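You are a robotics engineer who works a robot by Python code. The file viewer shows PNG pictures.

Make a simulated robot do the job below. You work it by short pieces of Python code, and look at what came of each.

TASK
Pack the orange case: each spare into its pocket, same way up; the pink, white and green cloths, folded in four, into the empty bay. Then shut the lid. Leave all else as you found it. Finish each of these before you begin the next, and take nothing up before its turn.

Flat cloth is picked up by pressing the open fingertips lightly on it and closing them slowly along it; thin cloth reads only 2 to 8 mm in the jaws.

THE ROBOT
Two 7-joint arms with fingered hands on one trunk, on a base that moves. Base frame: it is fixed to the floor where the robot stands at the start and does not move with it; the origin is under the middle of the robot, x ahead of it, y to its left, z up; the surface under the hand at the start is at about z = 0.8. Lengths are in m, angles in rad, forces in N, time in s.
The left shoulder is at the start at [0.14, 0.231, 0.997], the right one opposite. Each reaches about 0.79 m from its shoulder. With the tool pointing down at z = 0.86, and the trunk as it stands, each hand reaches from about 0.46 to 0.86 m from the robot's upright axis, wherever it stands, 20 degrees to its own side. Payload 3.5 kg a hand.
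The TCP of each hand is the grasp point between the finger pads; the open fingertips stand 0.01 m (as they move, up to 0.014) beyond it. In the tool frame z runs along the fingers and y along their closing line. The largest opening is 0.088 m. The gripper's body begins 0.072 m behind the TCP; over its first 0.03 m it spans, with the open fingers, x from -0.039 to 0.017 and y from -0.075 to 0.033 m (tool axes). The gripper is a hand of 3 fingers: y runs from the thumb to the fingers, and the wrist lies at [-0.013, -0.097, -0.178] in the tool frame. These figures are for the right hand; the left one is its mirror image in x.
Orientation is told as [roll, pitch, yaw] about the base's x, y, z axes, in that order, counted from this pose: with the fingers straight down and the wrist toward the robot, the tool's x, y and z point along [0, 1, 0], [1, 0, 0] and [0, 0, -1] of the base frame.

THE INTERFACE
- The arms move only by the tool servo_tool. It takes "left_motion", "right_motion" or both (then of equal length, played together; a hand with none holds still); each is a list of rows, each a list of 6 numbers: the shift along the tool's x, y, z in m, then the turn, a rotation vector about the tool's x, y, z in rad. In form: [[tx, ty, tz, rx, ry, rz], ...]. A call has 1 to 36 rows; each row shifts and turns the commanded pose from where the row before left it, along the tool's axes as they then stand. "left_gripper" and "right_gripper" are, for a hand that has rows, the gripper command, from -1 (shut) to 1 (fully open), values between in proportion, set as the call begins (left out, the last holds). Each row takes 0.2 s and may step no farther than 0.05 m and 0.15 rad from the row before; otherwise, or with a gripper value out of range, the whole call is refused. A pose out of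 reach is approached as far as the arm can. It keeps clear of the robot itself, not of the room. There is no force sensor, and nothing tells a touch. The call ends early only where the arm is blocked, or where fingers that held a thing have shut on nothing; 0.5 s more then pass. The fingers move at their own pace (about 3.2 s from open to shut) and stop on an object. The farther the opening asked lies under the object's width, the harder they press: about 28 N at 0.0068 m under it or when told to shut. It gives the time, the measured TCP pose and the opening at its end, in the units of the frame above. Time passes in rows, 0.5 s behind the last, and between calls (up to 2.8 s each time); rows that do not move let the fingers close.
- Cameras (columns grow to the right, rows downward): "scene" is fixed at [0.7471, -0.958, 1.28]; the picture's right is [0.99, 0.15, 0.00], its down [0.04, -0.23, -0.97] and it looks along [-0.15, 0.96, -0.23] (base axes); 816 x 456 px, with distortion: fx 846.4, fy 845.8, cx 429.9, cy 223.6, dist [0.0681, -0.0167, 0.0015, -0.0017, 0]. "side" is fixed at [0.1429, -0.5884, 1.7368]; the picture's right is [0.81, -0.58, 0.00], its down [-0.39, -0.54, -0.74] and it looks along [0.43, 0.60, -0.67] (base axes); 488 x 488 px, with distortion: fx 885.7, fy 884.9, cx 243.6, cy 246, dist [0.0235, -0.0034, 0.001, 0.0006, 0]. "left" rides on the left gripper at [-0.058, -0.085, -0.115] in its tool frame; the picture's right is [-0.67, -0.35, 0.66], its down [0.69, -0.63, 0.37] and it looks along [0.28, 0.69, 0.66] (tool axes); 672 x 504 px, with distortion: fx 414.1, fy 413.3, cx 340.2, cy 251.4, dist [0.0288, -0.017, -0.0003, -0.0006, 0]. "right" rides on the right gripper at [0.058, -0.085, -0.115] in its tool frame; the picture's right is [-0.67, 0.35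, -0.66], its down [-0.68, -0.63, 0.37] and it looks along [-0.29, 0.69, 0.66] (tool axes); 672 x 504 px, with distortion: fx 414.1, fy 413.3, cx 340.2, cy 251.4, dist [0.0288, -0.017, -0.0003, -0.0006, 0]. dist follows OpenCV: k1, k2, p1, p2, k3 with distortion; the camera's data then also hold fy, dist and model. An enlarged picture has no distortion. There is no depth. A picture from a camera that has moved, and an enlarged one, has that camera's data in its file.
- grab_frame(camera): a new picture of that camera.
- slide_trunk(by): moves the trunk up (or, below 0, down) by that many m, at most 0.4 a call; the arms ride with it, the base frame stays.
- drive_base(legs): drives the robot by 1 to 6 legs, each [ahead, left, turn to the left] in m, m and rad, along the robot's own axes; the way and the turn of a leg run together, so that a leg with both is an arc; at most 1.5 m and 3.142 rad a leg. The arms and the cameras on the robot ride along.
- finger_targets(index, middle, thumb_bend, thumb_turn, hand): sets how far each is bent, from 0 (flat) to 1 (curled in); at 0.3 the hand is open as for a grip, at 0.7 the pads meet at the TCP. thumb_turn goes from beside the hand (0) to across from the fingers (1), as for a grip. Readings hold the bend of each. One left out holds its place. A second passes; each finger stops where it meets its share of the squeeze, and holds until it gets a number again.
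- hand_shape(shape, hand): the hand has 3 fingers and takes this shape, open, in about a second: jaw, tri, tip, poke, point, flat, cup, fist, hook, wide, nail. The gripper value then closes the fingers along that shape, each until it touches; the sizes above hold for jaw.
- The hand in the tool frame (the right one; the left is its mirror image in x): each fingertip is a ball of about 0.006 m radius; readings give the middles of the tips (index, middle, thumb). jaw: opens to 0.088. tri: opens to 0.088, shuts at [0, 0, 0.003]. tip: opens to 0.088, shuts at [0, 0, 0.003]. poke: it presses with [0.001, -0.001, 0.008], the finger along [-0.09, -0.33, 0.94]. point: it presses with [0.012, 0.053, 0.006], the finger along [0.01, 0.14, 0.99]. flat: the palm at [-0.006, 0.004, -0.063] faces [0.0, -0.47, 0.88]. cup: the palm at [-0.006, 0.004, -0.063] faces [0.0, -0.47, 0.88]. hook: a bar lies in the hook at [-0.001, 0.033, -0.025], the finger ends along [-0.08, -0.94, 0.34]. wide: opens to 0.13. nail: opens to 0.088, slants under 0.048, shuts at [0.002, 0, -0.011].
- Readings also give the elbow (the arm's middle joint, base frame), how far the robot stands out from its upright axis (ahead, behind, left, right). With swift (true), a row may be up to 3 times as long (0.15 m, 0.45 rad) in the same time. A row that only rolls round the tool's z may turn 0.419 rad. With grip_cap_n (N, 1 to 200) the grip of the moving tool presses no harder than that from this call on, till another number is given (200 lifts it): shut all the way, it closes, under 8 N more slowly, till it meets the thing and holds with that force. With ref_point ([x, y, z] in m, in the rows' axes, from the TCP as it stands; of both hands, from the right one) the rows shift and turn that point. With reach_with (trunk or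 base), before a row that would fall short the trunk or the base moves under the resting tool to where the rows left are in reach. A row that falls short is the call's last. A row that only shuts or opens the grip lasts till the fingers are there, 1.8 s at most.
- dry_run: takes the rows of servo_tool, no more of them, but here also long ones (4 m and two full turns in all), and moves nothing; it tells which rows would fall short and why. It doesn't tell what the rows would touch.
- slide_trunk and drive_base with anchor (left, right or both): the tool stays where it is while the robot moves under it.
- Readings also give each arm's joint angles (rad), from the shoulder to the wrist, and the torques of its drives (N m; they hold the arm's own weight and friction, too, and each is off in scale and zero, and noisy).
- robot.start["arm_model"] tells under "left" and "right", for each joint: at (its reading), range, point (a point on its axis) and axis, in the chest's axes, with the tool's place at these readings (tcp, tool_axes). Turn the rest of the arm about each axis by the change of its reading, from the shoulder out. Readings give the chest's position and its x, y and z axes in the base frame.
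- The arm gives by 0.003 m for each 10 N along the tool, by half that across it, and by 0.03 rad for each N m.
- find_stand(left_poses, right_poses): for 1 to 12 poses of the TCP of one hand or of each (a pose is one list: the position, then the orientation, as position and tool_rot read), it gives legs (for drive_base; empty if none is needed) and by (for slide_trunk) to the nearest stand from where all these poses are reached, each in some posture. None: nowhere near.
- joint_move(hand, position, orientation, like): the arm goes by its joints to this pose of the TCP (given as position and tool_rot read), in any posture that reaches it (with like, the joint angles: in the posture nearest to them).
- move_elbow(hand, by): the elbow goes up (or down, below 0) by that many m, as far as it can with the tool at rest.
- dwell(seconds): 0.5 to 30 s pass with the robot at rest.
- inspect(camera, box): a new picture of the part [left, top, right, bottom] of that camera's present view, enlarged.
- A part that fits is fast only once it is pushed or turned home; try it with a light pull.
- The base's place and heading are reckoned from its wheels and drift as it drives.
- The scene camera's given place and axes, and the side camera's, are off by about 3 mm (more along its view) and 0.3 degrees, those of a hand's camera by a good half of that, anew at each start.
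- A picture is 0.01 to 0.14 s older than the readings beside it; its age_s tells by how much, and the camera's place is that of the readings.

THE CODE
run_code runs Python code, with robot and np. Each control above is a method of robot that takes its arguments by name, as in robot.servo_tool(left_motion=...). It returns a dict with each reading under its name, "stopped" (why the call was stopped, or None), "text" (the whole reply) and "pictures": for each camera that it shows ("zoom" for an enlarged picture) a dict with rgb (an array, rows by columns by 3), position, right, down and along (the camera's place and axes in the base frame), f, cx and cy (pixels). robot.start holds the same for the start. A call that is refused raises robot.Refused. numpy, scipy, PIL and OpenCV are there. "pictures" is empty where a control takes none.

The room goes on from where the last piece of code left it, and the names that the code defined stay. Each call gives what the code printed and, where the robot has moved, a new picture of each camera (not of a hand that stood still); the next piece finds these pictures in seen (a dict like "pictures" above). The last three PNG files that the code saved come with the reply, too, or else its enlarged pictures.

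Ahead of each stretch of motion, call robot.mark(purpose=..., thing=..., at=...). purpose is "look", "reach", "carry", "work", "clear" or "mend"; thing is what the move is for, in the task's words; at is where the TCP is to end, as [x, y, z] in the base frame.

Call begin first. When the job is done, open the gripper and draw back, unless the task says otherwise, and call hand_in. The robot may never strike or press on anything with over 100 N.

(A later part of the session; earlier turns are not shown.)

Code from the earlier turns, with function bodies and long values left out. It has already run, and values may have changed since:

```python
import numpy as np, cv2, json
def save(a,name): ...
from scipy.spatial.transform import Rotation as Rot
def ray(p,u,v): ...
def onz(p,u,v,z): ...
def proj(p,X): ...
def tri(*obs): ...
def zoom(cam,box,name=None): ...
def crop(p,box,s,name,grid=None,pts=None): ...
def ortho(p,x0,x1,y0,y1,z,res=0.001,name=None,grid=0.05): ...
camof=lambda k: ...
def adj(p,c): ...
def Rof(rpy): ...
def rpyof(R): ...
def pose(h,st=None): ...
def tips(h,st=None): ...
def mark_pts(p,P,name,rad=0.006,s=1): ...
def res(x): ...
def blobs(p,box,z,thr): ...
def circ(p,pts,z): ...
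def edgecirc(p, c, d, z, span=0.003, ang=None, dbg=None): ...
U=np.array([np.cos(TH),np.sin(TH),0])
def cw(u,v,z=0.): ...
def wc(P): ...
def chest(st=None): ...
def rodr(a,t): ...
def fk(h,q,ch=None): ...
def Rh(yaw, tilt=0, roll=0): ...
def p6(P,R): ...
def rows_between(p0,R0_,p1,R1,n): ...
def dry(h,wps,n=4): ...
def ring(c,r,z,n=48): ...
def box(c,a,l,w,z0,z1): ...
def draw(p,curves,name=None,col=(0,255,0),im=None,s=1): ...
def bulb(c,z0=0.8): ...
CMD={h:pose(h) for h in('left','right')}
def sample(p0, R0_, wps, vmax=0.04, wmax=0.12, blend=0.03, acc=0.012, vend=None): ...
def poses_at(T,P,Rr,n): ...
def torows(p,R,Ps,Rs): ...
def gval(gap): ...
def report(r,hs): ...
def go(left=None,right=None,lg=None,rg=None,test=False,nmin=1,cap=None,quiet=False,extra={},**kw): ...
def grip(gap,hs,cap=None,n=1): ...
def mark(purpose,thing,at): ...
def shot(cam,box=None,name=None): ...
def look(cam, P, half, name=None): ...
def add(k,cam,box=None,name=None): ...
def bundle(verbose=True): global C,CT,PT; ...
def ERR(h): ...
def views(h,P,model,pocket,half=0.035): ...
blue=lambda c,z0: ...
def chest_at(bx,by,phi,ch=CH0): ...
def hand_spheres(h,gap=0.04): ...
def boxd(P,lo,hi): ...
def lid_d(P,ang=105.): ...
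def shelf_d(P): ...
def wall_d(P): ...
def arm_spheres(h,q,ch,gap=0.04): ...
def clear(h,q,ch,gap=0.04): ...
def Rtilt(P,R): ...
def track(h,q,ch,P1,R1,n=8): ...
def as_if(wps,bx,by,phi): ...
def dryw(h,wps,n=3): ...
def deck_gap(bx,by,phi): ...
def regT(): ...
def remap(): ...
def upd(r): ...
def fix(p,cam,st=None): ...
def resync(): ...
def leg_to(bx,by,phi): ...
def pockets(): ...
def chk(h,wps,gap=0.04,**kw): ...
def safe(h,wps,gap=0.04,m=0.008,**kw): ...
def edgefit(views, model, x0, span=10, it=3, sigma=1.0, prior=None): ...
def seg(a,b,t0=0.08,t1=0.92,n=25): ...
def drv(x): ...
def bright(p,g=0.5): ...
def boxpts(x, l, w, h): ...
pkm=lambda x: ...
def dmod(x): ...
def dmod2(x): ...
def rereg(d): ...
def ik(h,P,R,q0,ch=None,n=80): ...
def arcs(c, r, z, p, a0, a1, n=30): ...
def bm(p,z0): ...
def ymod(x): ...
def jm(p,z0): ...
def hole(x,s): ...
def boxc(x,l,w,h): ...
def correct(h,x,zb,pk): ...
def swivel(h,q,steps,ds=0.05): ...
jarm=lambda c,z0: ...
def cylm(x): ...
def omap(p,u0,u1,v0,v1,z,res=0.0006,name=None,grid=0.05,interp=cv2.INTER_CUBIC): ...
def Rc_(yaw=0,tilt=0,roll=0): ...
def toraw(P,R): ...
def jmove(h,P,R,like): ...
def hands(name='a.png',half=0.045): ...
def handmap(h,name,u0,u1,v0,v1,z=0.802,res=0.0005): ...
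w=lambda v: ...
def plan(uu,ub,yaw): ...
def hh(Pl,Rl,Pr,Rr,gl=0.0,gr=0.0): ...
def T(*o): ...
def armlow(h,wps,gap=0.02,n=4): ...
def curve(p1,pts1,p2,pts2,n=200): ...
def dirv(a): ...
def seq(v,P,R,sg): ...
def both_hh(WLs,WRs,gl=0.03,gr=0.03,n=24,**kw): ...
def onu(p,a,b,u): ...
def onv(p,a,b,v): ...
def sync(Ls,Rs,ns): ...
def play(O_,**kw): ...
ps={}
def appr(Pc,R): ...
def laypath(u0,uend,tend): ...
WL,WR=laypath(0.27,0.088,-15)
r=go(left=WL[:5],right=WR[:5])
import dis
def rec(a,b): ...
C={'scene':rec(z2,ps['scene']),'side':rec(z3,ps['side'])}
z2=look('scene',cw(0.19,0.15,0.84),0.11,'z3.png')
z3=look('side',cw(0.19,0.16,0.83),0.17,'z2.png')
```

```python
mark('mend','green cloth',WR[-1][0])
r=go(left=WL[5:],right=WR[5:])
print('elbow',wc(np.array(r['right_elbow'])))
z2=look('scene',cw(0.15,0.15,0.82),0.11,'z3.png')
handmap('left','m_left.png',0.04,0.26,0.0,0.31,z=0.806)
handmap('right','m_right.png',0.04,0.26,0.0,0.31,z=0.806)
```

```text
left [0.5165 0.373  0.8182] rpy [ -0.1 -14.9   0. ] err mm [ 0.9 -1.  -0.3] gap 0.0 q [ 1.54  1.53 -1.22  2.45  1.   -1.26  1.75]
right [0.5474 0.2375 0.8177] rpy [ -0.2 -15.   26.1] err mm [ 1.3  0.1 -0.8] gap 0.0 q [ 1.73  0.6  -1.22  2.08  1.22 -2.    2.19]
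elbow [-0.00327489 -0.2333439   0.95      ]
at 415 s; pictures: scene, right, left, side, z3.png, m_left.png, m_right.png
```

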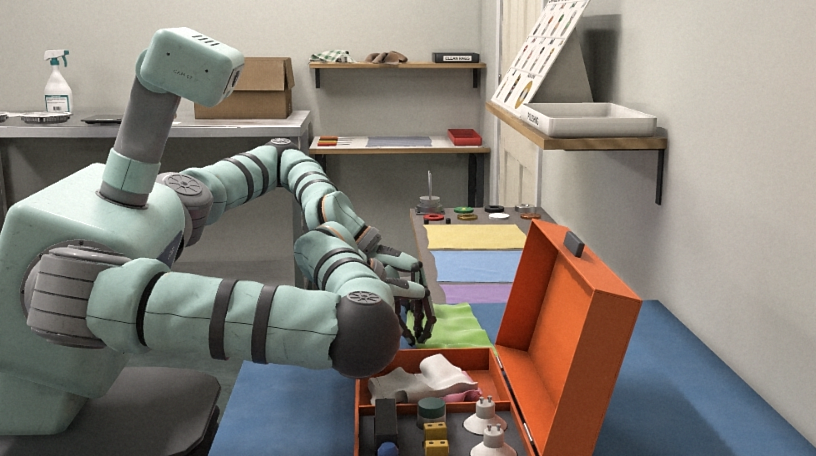

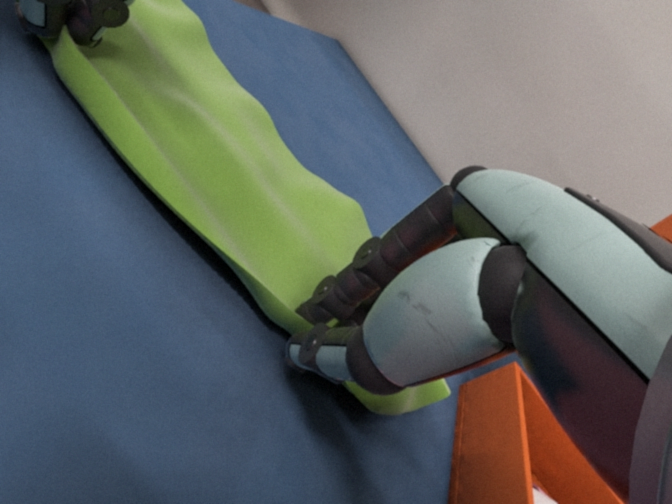

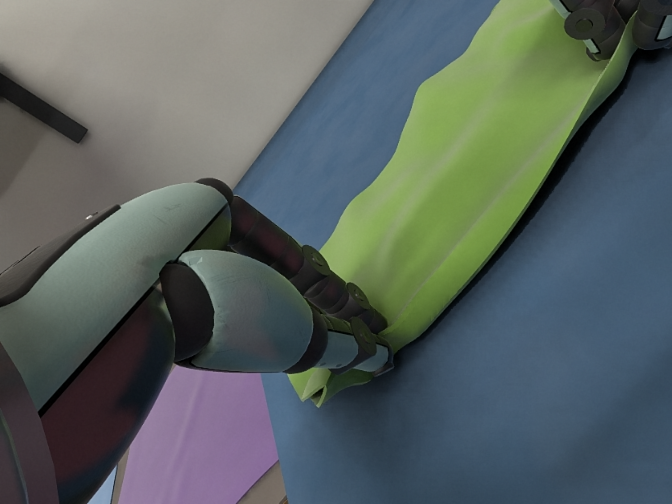

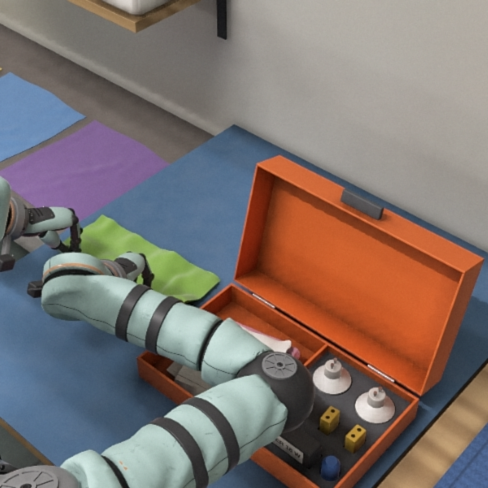

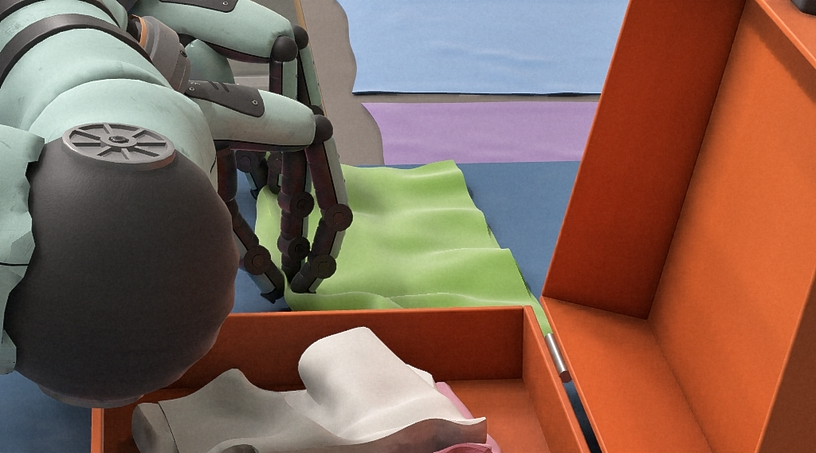

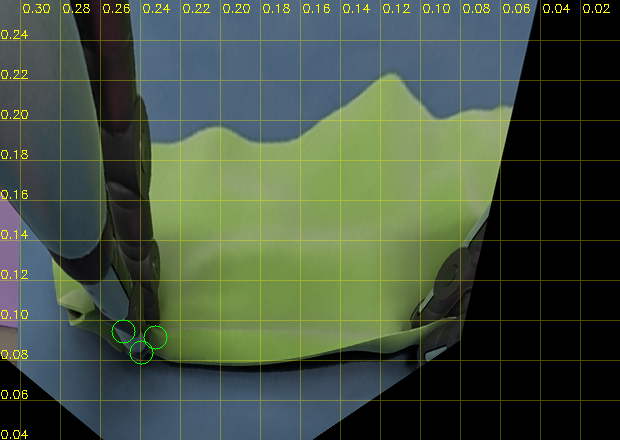

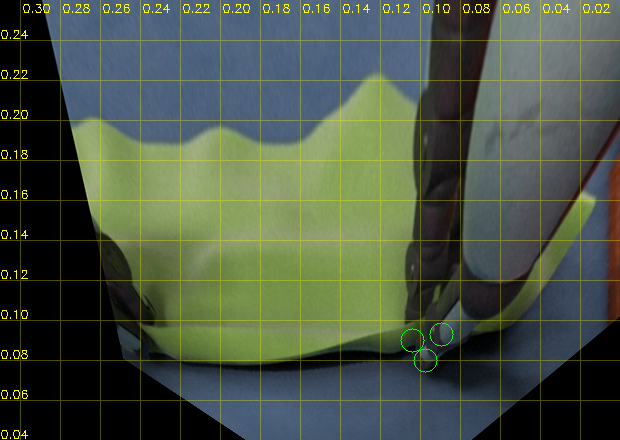

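```python
z3=look('side',cw(0.15,0.16,0.81),0.15,'z2.png')
pr=shot('right',[280,300,500,465],'z1.png')
pl=shot('left',[250,310,430,445],'z3.png')
```

```text
at 415 s; pictures: z2.png, z1.png, z3.png
```

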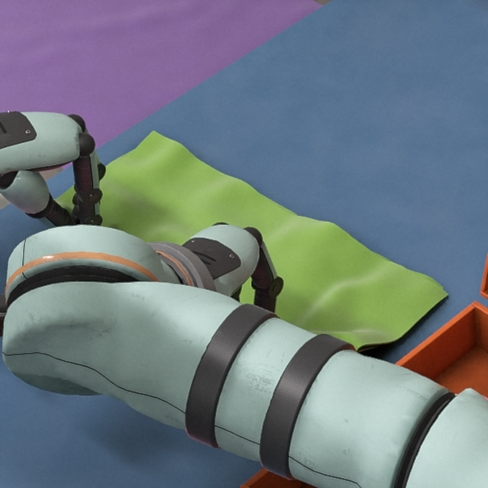

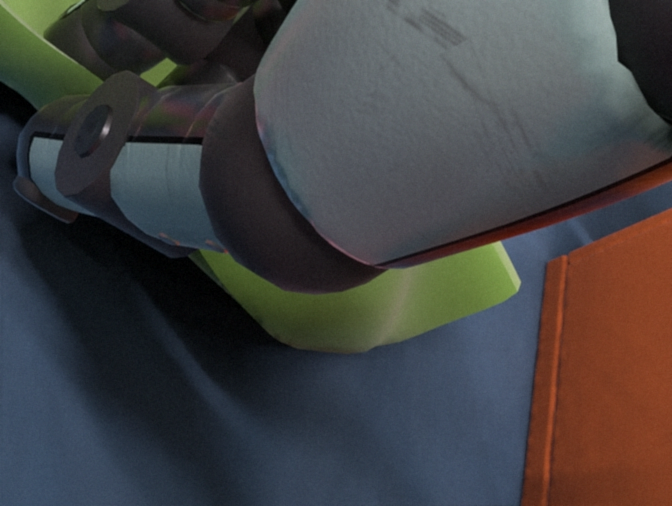

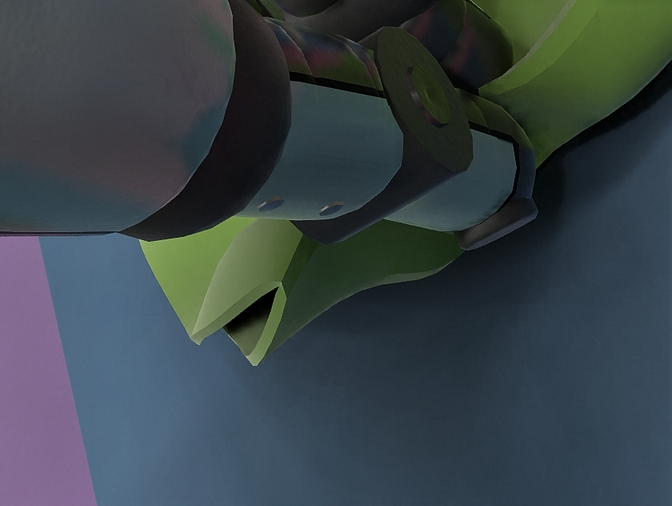

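```python
PLr,RLr=CMD['left']; PRr,RRr=CMD['right']
mark('clear','green cloth',PRr+[0,0,0.04])
r=go(left=[(PLr,RLr)],right=[(PRr,RRr)],lg=0.03,rg=0.03,cap=15,nmin=3)
RLs=Rc_(-92,-1.0,4); RRs=Rc_(86,-1,-4)
HL=cw(0.092,0.160,0.865); HR=cw(0.182,0.156,0.865)
wl=[(PLr+[0,0,0.04]+0.002*U,Rc_(-14,-11),0.016),(cw(0.092,0.238,0.878),Rc_(-45,-4,1)),(cw(0.09,0.20,0.876),Rc_(-82,-1,3)),(HL,RLs)]
wr=[(PRr+[0,0,0.04]+0.002*U,Rc_(14,-11),0.016),(cw(0.145,0.098,0.878),Rc_(45,-4,-2)),(cw(0.18,0.125,0.876),Rc_(78,-1,-4)),(HR,RRs)]
print(hh(HL,RLs,HR,RRs,0.054,0.054))
print(both_hh(wl,wr,0.05,0.05))
print(chk('right',wr,gap=0.054))
r=go(left=wl,right=wr,test=True)
z2=look('scene',cw(0.15,0.15,0.82),0.11,'z3.png')
```

```text
left [0.5165 0.3734 0.8181] rpy [ -0.1 -14.8  -0.1] err mm [ 0.9 -0.6 -0.4] gap 0.0307 q [ 1.54  1.53 -1.22  2.45  1.   -1.26  1.75]
right [0.5476 0.2372 0.818 ] rpy [ -0.3 -15.   26.2] err mm [ 1.5 -0.2 -0.5] gap 0.0298 q [ 1.73  0.6  -1.22  2.08  1.22 -2.    2.19]
(np.float64(0.042), 13, 12)
[0.028, 0.029, 0.029, 0.029, 0.036, 0.047, 0.061, 0.076, 0.073, 0.071, 0.07, 0.068, 0.065, 0.058, 0.052, 0.047, 0.045, 0.046, 0.047, 0.046, 0.047, 0.044, 0.042, 0.042]
right lid (np.float64(0.046), 'sphere', 27, 'row', 13) shelf 0.217 lowest arm 0.888 ikerr 0.000 [ 1.79  0.37 -0.81  1.08  1.94 -1.54 -0.09]
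(np.float64(0.046), np.float64(0.21728669244978865))
16 rows: every row is in reach
at 417 s; pictures: scene, right, left, side, z3.png
```

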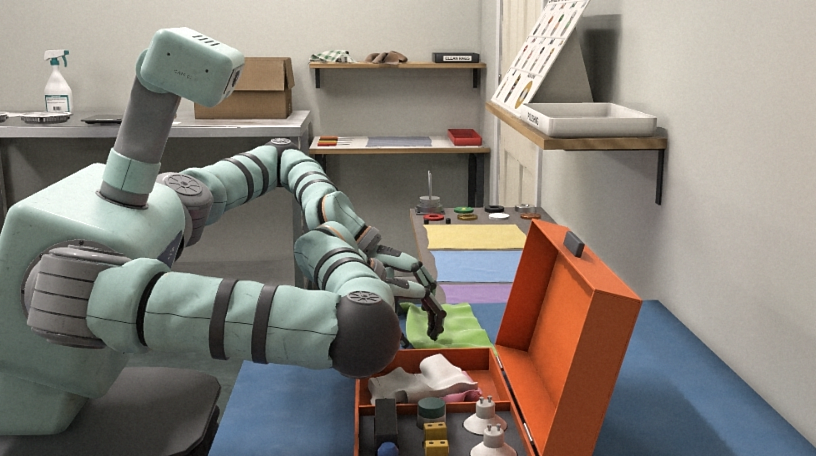

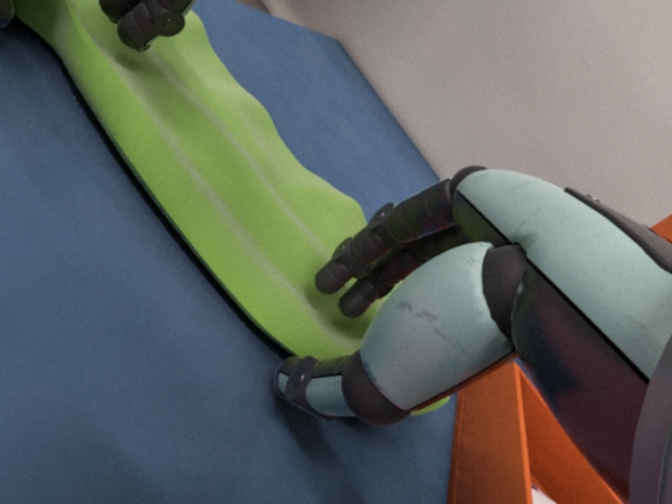

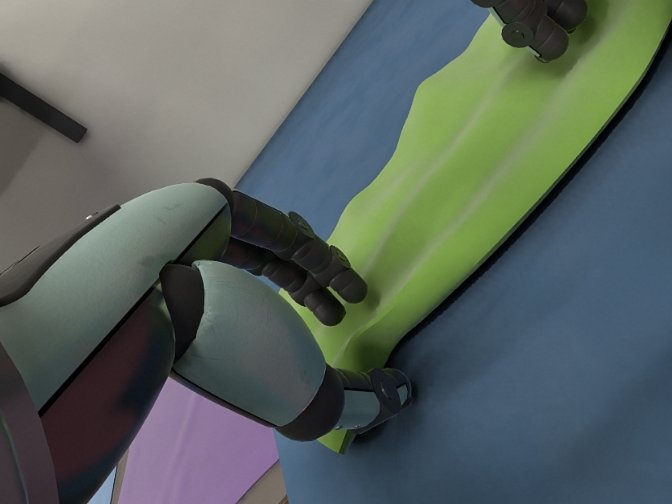

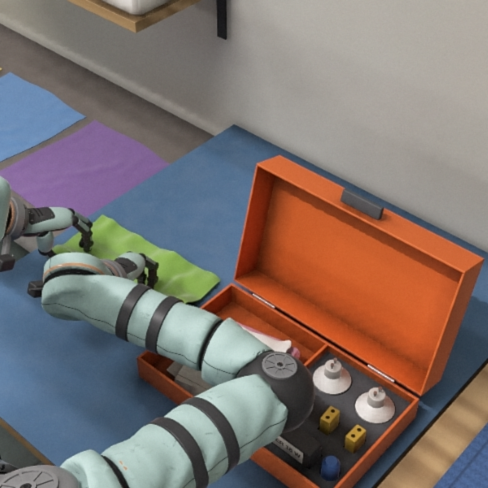

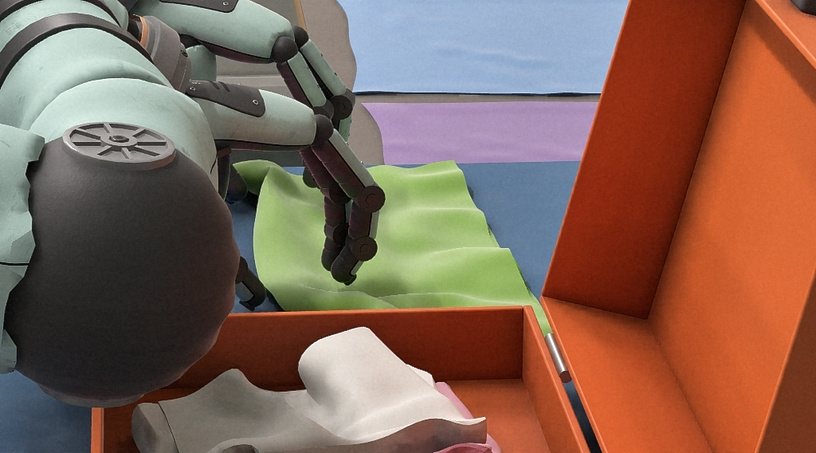

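```python
mark('reach','green cloth',HR)
r=go(left=wl,right=wr,lg=0.054,rg=0.054,cap=25)
handmap('left','m_left.png',0.04,0.26,0.0,0.31,z=0.806)
handmap('right','m_right.png',0.04,0.26,0.0,0.31,z=0.806)
z3=look('side',cw(0.14,0.16,0.81),0.15,'z2.png')
```

```text
left [0.5367 0.2973 0.8642] rpy [  4.   -1.1 -79. ] err mm [ 0.4 -0.4 -0.8] gap 0.0521 q [ 1.74  1.25 -1.12  1.88  2.38 -1.24 -0.33]
right [0.6258 0.3144 0.8646] rpy [-4.1 -0.7 99.2] err mm [ 0.9  0.3 -0.4] gap 0.0527 q [ 1.79  0.36 -0.81  1.09  1.93 -1.55 -0.07]
at 421 s; pictures: scene, right, left, side, m_left.png, m_right.png, z2.png
```

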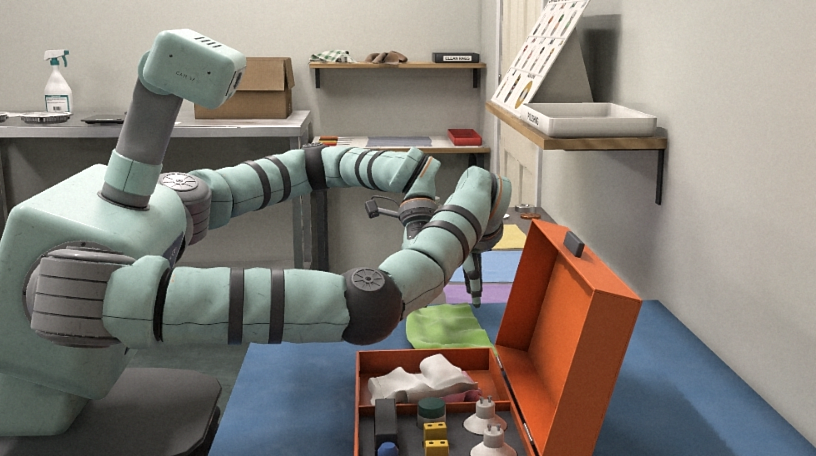

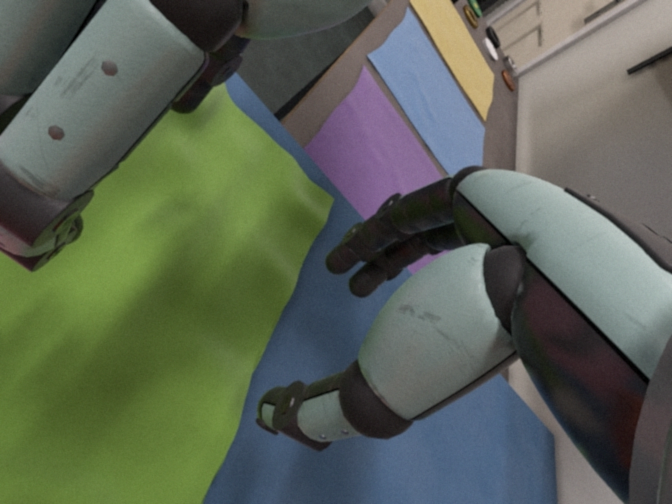

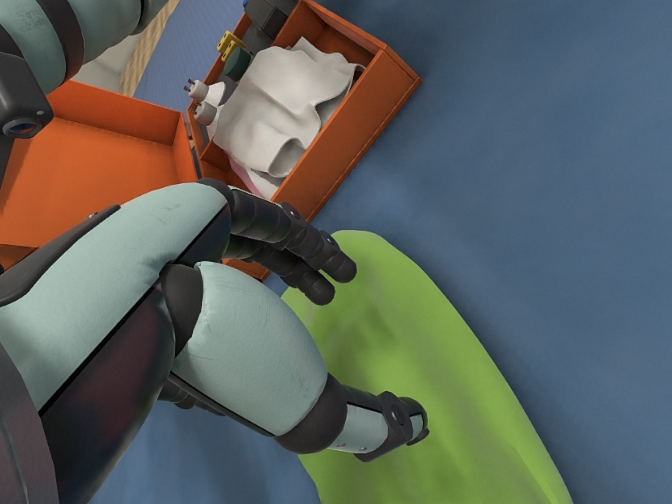

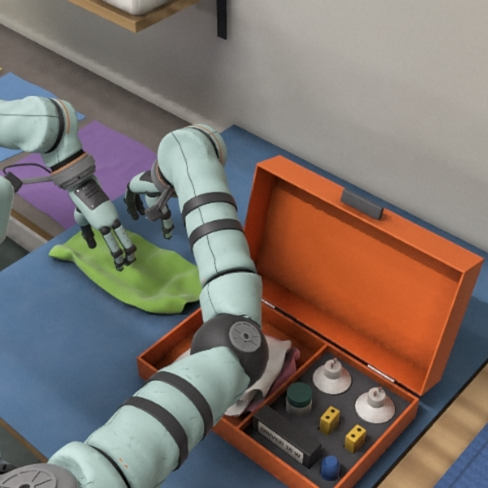

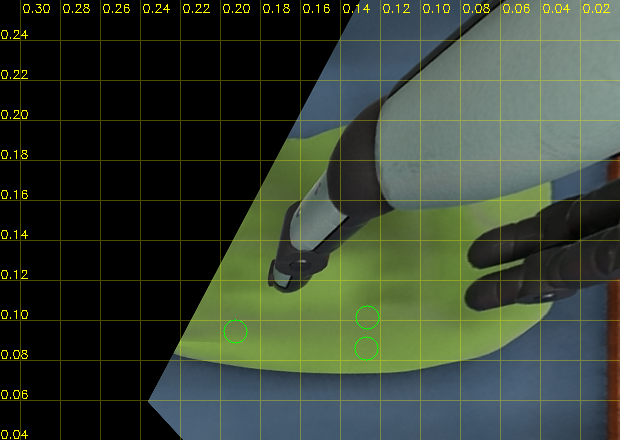

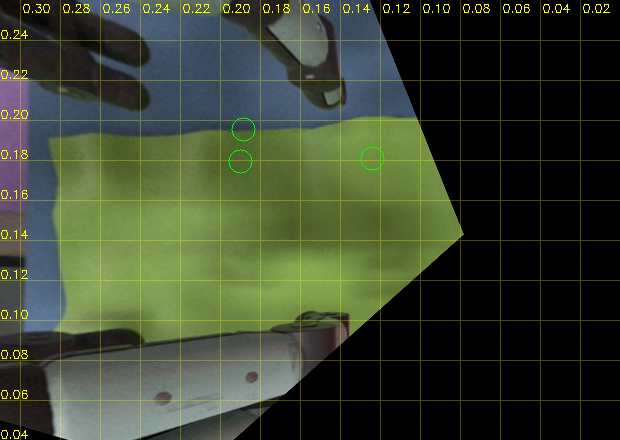

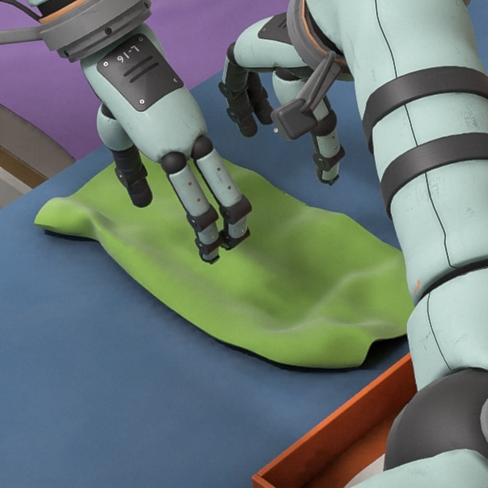

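```python
z1=look('side',cw(0.125,0.06,0.81),0.05,'z1.png')
z2=look('scene',cw(0.14,0.16,0.81),0.06,'z2.png')
z3=shot('right',[180,150,380,420],'z3.png')
```

```text
at 421 s; pictures: z1.png, z2.png, z3.png
```

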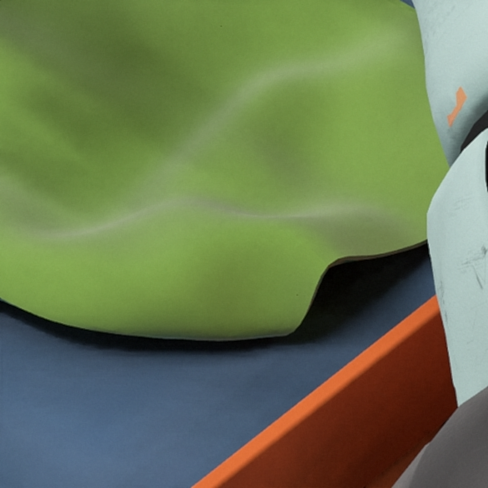

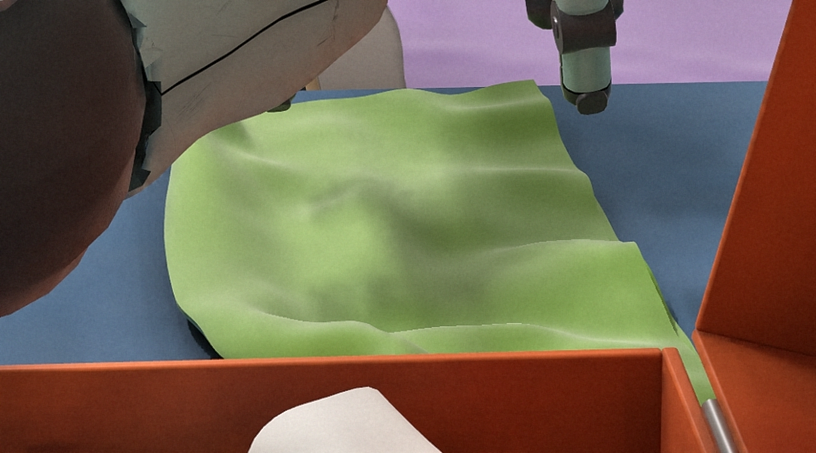

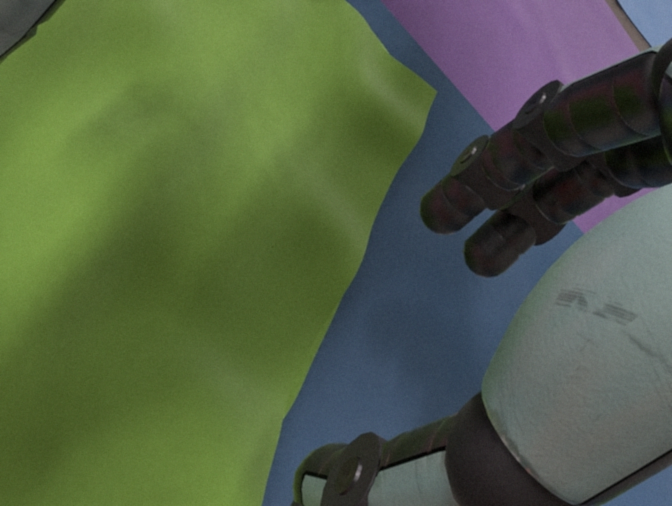

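```python
RLs=Rc_(-92,-1.0,6); RRs=Rc_(86,-0.5,-4)
GL=cw(0.088,0.158,0.8128); GR=cw(0.168,0.158,0.8118)
print(hh(GL,RLs,GR,RRs,0.054,0.054), hh(GL,RLs,GR,RRs,0.0,0.0))
wl=[(GL+[0,0,0.025],RLs,0.015),(GL,RLs,0.008)]; wr=[(GR+[0,0,0.025],RRs,0.015),(GR,RRs,0.008)]
print(chk('right',wr,gap=0.054)); armlow('right',wr)
print('elbow now',wc(np.array(r['right_elbow'])))
rr=go(left=wl,right=wr,test=True)
```

```text
(np.float64(0.035), 13, 12) (np.float64(0.035), 13, 12)
right lid (np.float64(0.048), 'sphere', 17, 'row', 4) shelf 0.227 lowest arm 0.870 ikerr 0.000 [ 1.66  0.35 -0.79  1.18  1.81 -1.51 -0.06]
(np.float64(0.048), np.float64(0.22662498421023705))
[0.168 0.158 0.837] arm low [0.164 0.174 0.834] 0.826 | over spares (33, array([-0.003, -0.165,  0.932]), np.float64(0.885))
[0.168 0.158 0.812] arm low [0.164 0.174 0.809] 0.801 | over spares (33, array([-0.007, -0.165,  0.914]), np.float64(0.867))
elbow now [ 7.79241725e-04 -1.62438582e-01  9.59000000e-01]
6 rows: every row is in reach
at 421 s; pictures: scene, side
```

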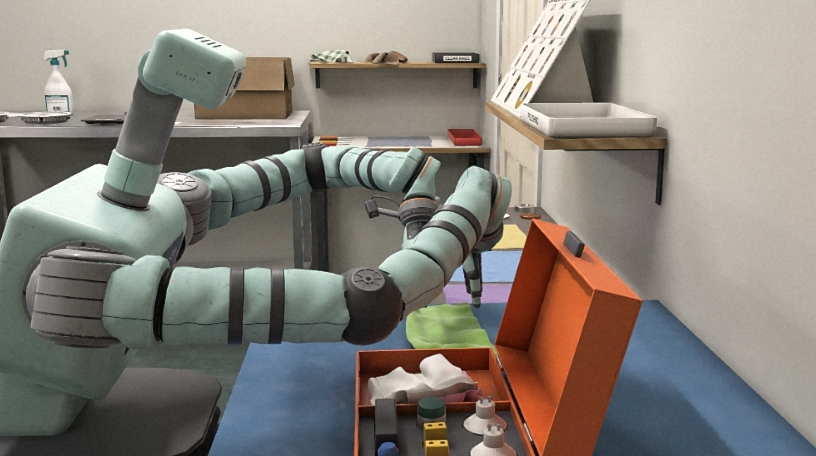

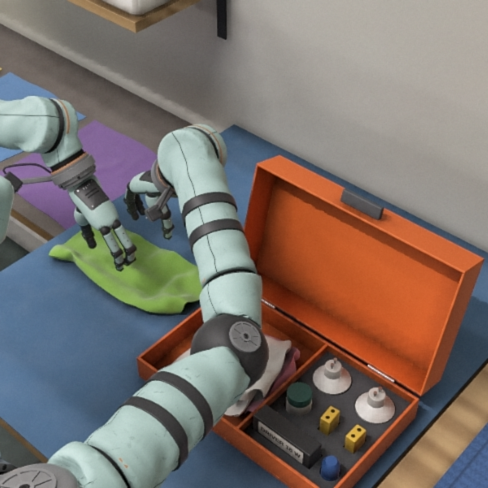

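```python
for y,t,ro in [(86,-0.5,-4),(86,0,-7),(80,0,-4),(80,0,-7),(76,0,-5),(90,0,-4),(86,0,0)]:
    R_=Rc_(y,t,ro); print(y,t,ro,hh(GL,RLs,GR,R_,0.054,0.054)[0],end=' ')
    armlow('right',[(GR,R_)])
```

```text
86 -0.5 -4 0.035 [0.168 0.158 0.812] arm low [0.164 0.174 0.809] 0.801 | over spares (33, array([-0.006, -0.167,  0.917]), np.float64(0.87))
86 0 -7 0.03 [0.168 0.158 0.812] arm low [0.165 0.174 0.808] 0.8 | over spares (33, array([-0.006, -0.171,  0.917]), np.float64(0.87))
80 0 -4 0.032 [0.168 0.158 0.812] arm low [0.166 0.175 0.808] 0.8 | over spares (33, array([-0.005, -0.172,  0.92 ]), np.float64(0.873))
80 0 -7 0.028 [0.168 0.158 0.812] arm low [0.166 0.175 0.808] 0.8 | over spares (33, array([-0.005, -0.177,  0.919]), np.float64(0.872))
76 0 -5 0.026 [0.168 0.158 0.812] arm low [0.167 0.175 0.808] 0.8 | over spares (33, array([-0.004, -0.177,  0.921]), np.float64(0.874))
90 0 -4 0.034 [0.168 0.158 0.812] arm low [0.163 0.174 0.808] 0.8 | over spares (33, array([-0.006, -0.16 ,  0.919]), np.float64(0.872))
86 0 0 0.04 [0.168 0.158 0.812] arm low [0.164 0.174 0.809] 0.801 | over spares (33, array([-0.006, -0.157,  0.921]), np.float64(0.874))
at 421 s; pictures: none, as the robot has not moved
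```

```python
RLs=Rc_(-92,-1.0,5); RRs=Rc_(87,-0.3,-2)
wl=[(GL+[0,0,0.025],RLs,0.015),(GL,RLs,0.008)]; wr=[(GR+[0,0,0.025],RRs,0.015),(GR,RRs,0.008)]
mark('reach','green cloth',GR)
r=go(left=wl,right=wr)
print('elbow',wc(np.array(r['right_elbow'])))
print([wc(t).round(4) for t in tips('left')],[wc(t).round(4) for t in tips('right')])
handmap('left','m_left.png',0.04,0.26,0.0,0.31,z=0.806)
handmap('right','m_right.png',0.04,0.26,0.0,0.31,z=0.806)
z3=look('side',cw(0.14,0.16,0.81),0.15,'z2.png')
```

```text
left [0.5339 0.2943 0.812 ] rpy [  4.8  -1.2 -78.9] err mm [ 1.  -0.6 -0.8] gap 0.0524 q [ 1.62  1.23 -1.14  1.92  2.23 -1.13 -0.37]
right [0.6122 0.3135 0.8114] rpy [ -2.1  -0.2 100. ] err mm [ 1.4  0.6 -0.4] gap 0.053 q [ 1.69  0.34 -0.83  1.13  1.87 -1.5  -0.09]
elbow [-0.00326862 -0.16663558  0.926     ]
[array([0.0824, 0.1245, 0.8087]), array([0.0978, 0.124 , 0.8108]), array([0.0908, 0.19  , 0.8089])] [array([0.1654, 0.1917, 0.8072]), array([0.1815, 0.1914, 0.809 ]), array([0.1681, 0.1243, 0.8097])]
at 422 s; pictures: scene, right, left, side, m_left.png, m_right.png, z2.png
```

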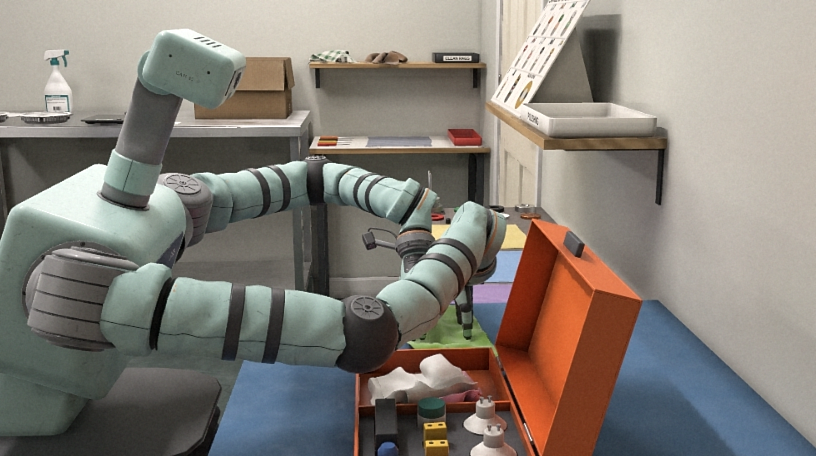

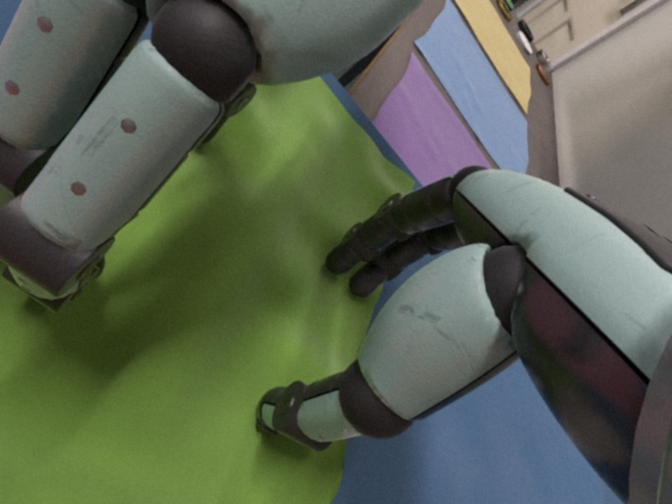

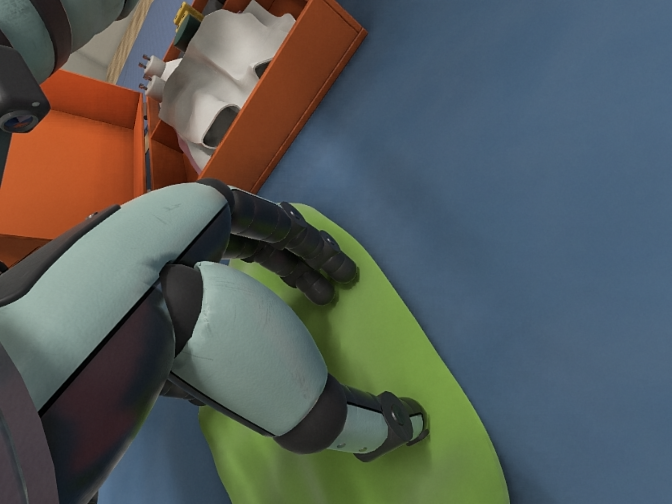

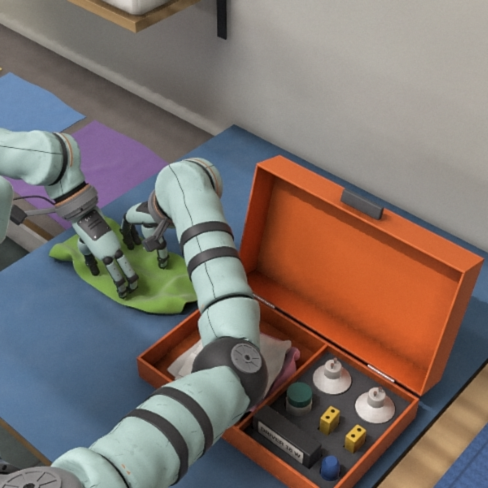

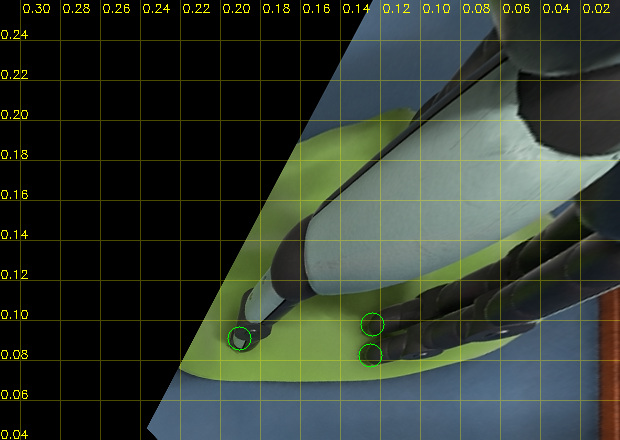

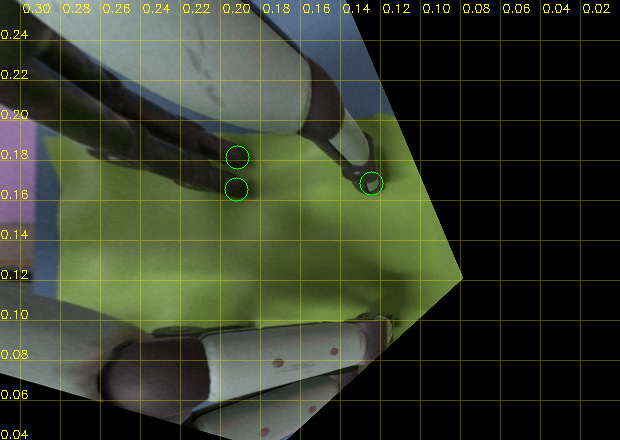

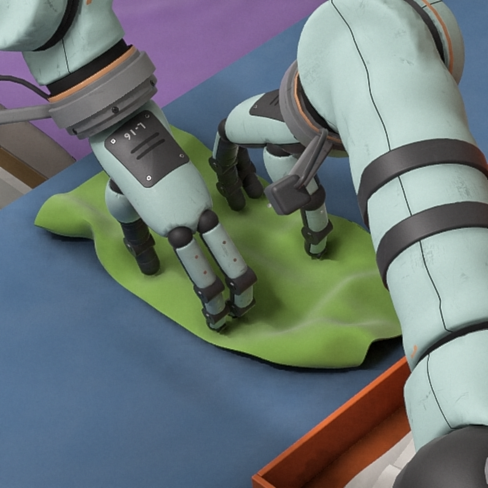

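```python
GL2=GL+[0,0,-0.0007]; RLs=Rc_(-92,-0.8,4)
GR2=GR+[0,0,-0.0017]; RRs=Rc_(87,-1.2,-1.5)
mark('reach','green cloth',GR2)
r=go(left=[(GL2,RLs)],right=[(GR2,RRs)],lg=0,rg=0,cap=14,nmin=11)
print([wc(t).round(4) for t in tips('left')],[wc(t).round(4) for t in tips('right')])
shot('left',[230,170,530,470],'z1.png'); shot('right',[160,170,460,470],'z2.png')
z3=look('side',cw(0.14,0.16,0.81),0.15,'z3.png')
```

```text
left [0.5337 0.2944 0.8128] rpy [  3.8  -0.9 -78.9] err mm [ 0.8 -0.5  0.7] gap 0.0 q [ 1.62  1.23 -1.14  1.9   2.25 -1.15 -0.37]
right [0.6122 0.3126 0.8108] rpy [ -1.7  -1.  100.1] err mm [ 1.4 -0.3  0.7] gap 0.0022 q [ 1.68  0.35 -0.83  1.13  1.88 -1.49 -0.11]
[array([0.0842, 0.1549, 0.809 ]), array([0.097 , 0.1548, 0.8088]), array([0.0909, 0.1646, 0.8084])] [array([0.1641, 0.1593, 0.8071]), array([0.1788, 0.1572, 0.8092]), array([0.1684, 0.1453, 0.8091])]
at 426 s; pictures: scene, right, left, side, z1.png, z2.png, z3.png
```

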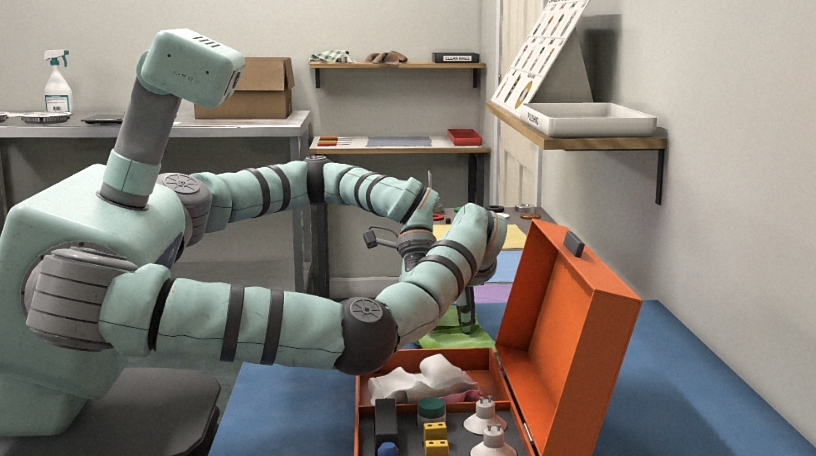

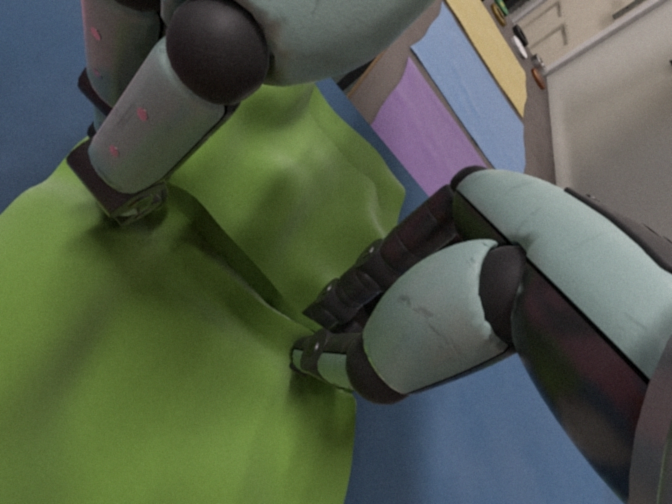

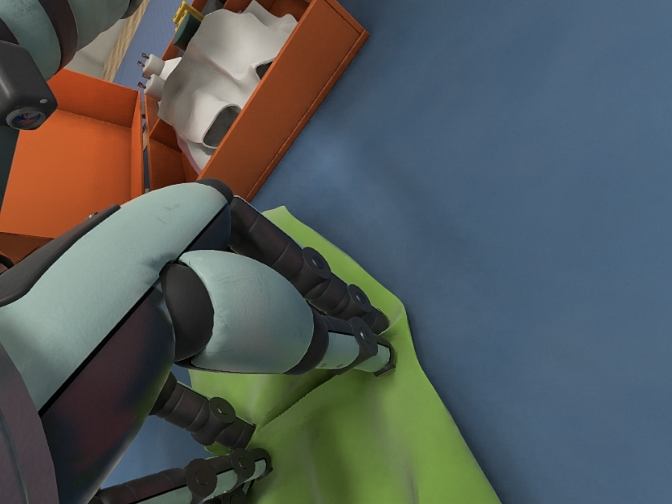

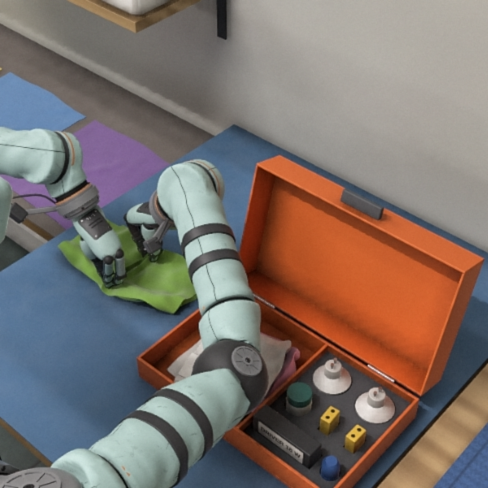

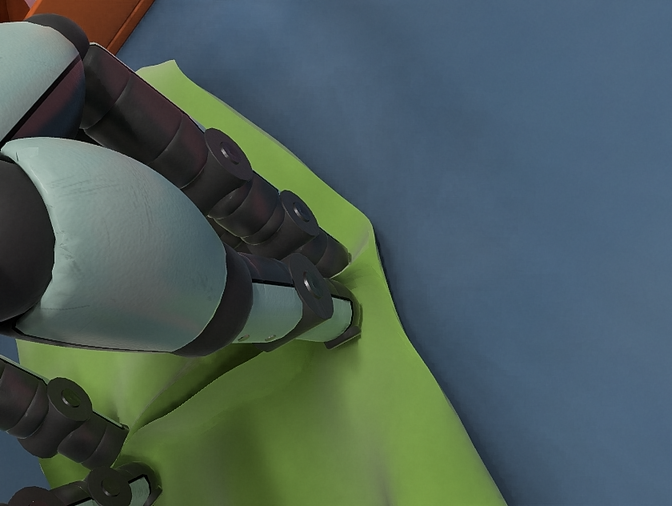

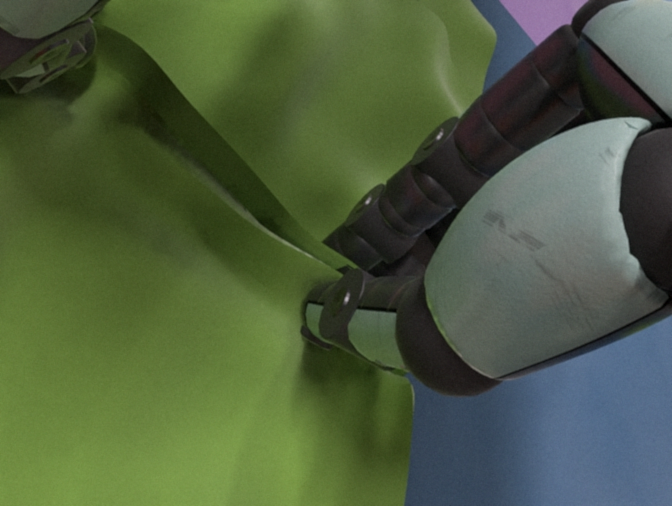

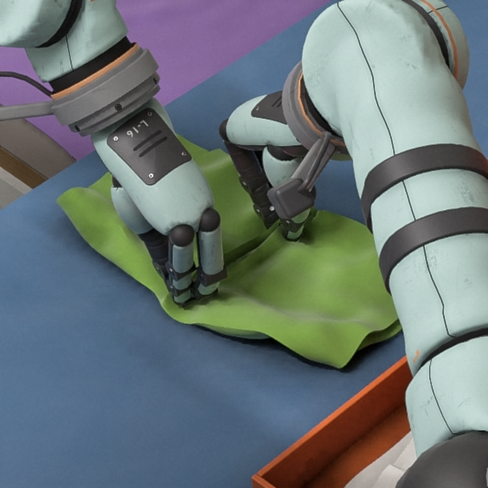

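```python
L1=GL2+[0,0,0.045]; R1=GR2+[0,0,0.047]
mark('work','green cloth',R1)
r=go(left=[(GL2+[0,0,0.012],RLs,0.007),(L1,RLs,0.013)],right=[(GR2+[0,0,0.012],RRs,0.007),(R1,RRs,0.013)],cap=8)
z3=look('side',cw(0.14,0.16,0.82),0.15,'z3.png')
z2=look('scene',cw(0.14,0.16,0.83),0.08,'z2.png')
```

```text
left [0.5339 0.294  0.8567] rpy [  3.9  -0.9 -78.9] err mm [ 1.  -0.9 -0.4] gap 0.0 q [ 1.71  1.25 -1.11  1.89  2.35 -1.23 -0.31]
right [0.6114 0.3136 0.8561] rpy [ -1.6  -1.1 100.1] err mm [ 0.6  0.7 -1. ] gap 0.0 q [ 1.77  0.36 -0.8   1.13  1.95 -1.56 -0.04]
at 427 s; pictures: scene, right, left, side, z3.png, z2.png
```

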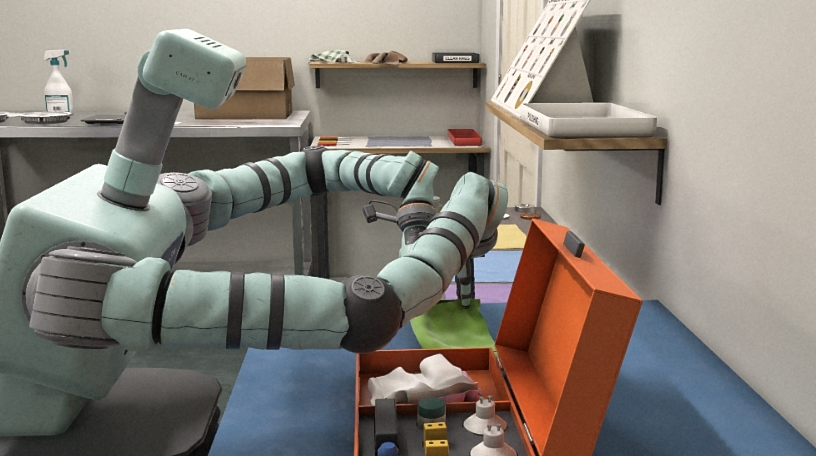

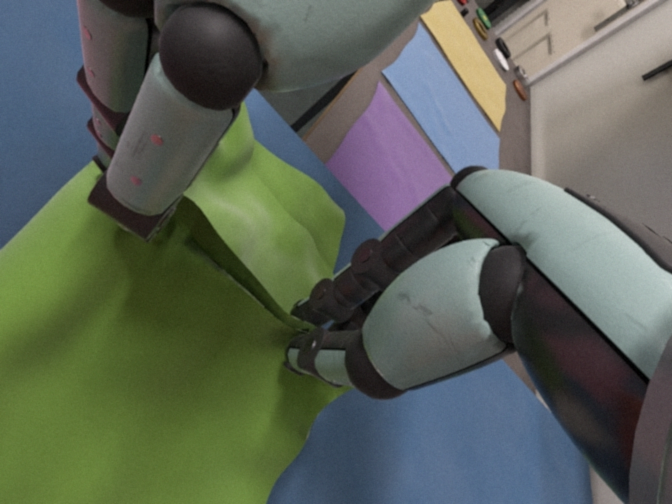

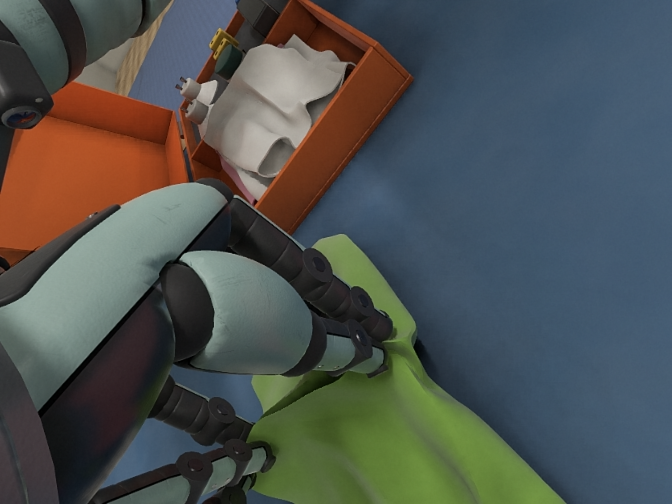

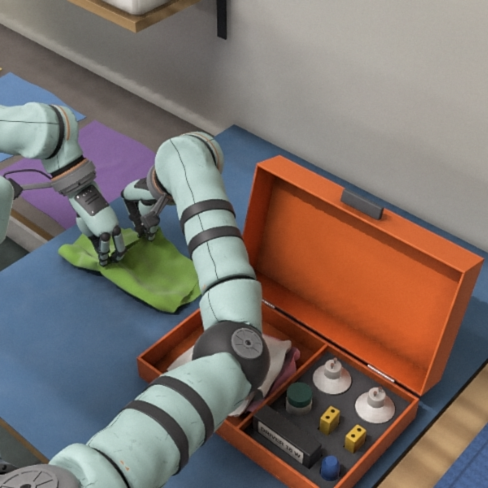

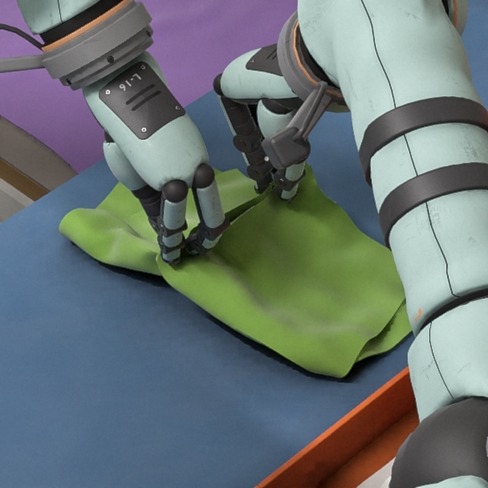

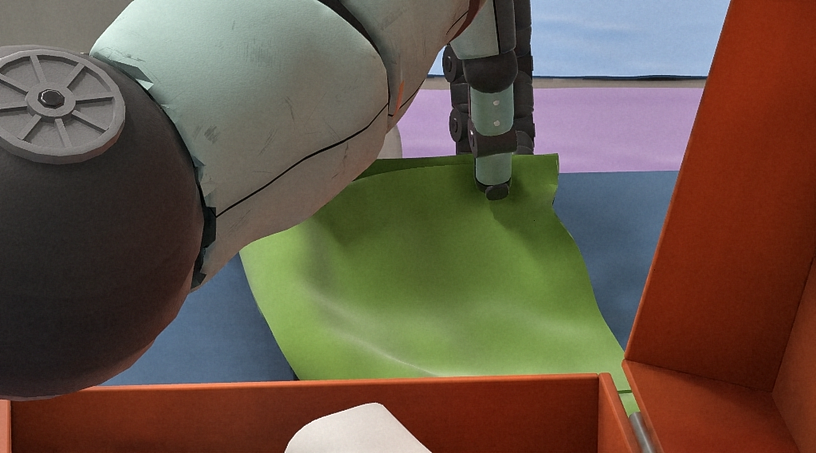

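```python
handmap('right','m_right.png',0.04,0.26,0.0,0.31,z=0.803)
handmap('left','m_left.png',0.04,0.26,0.0,0.31,z=0.803)
pr=shot('right',[200,90,400,330],'z1.png')
```

```text
at 427 s; pictures: m_right.png, m_left.png, z1.png
```

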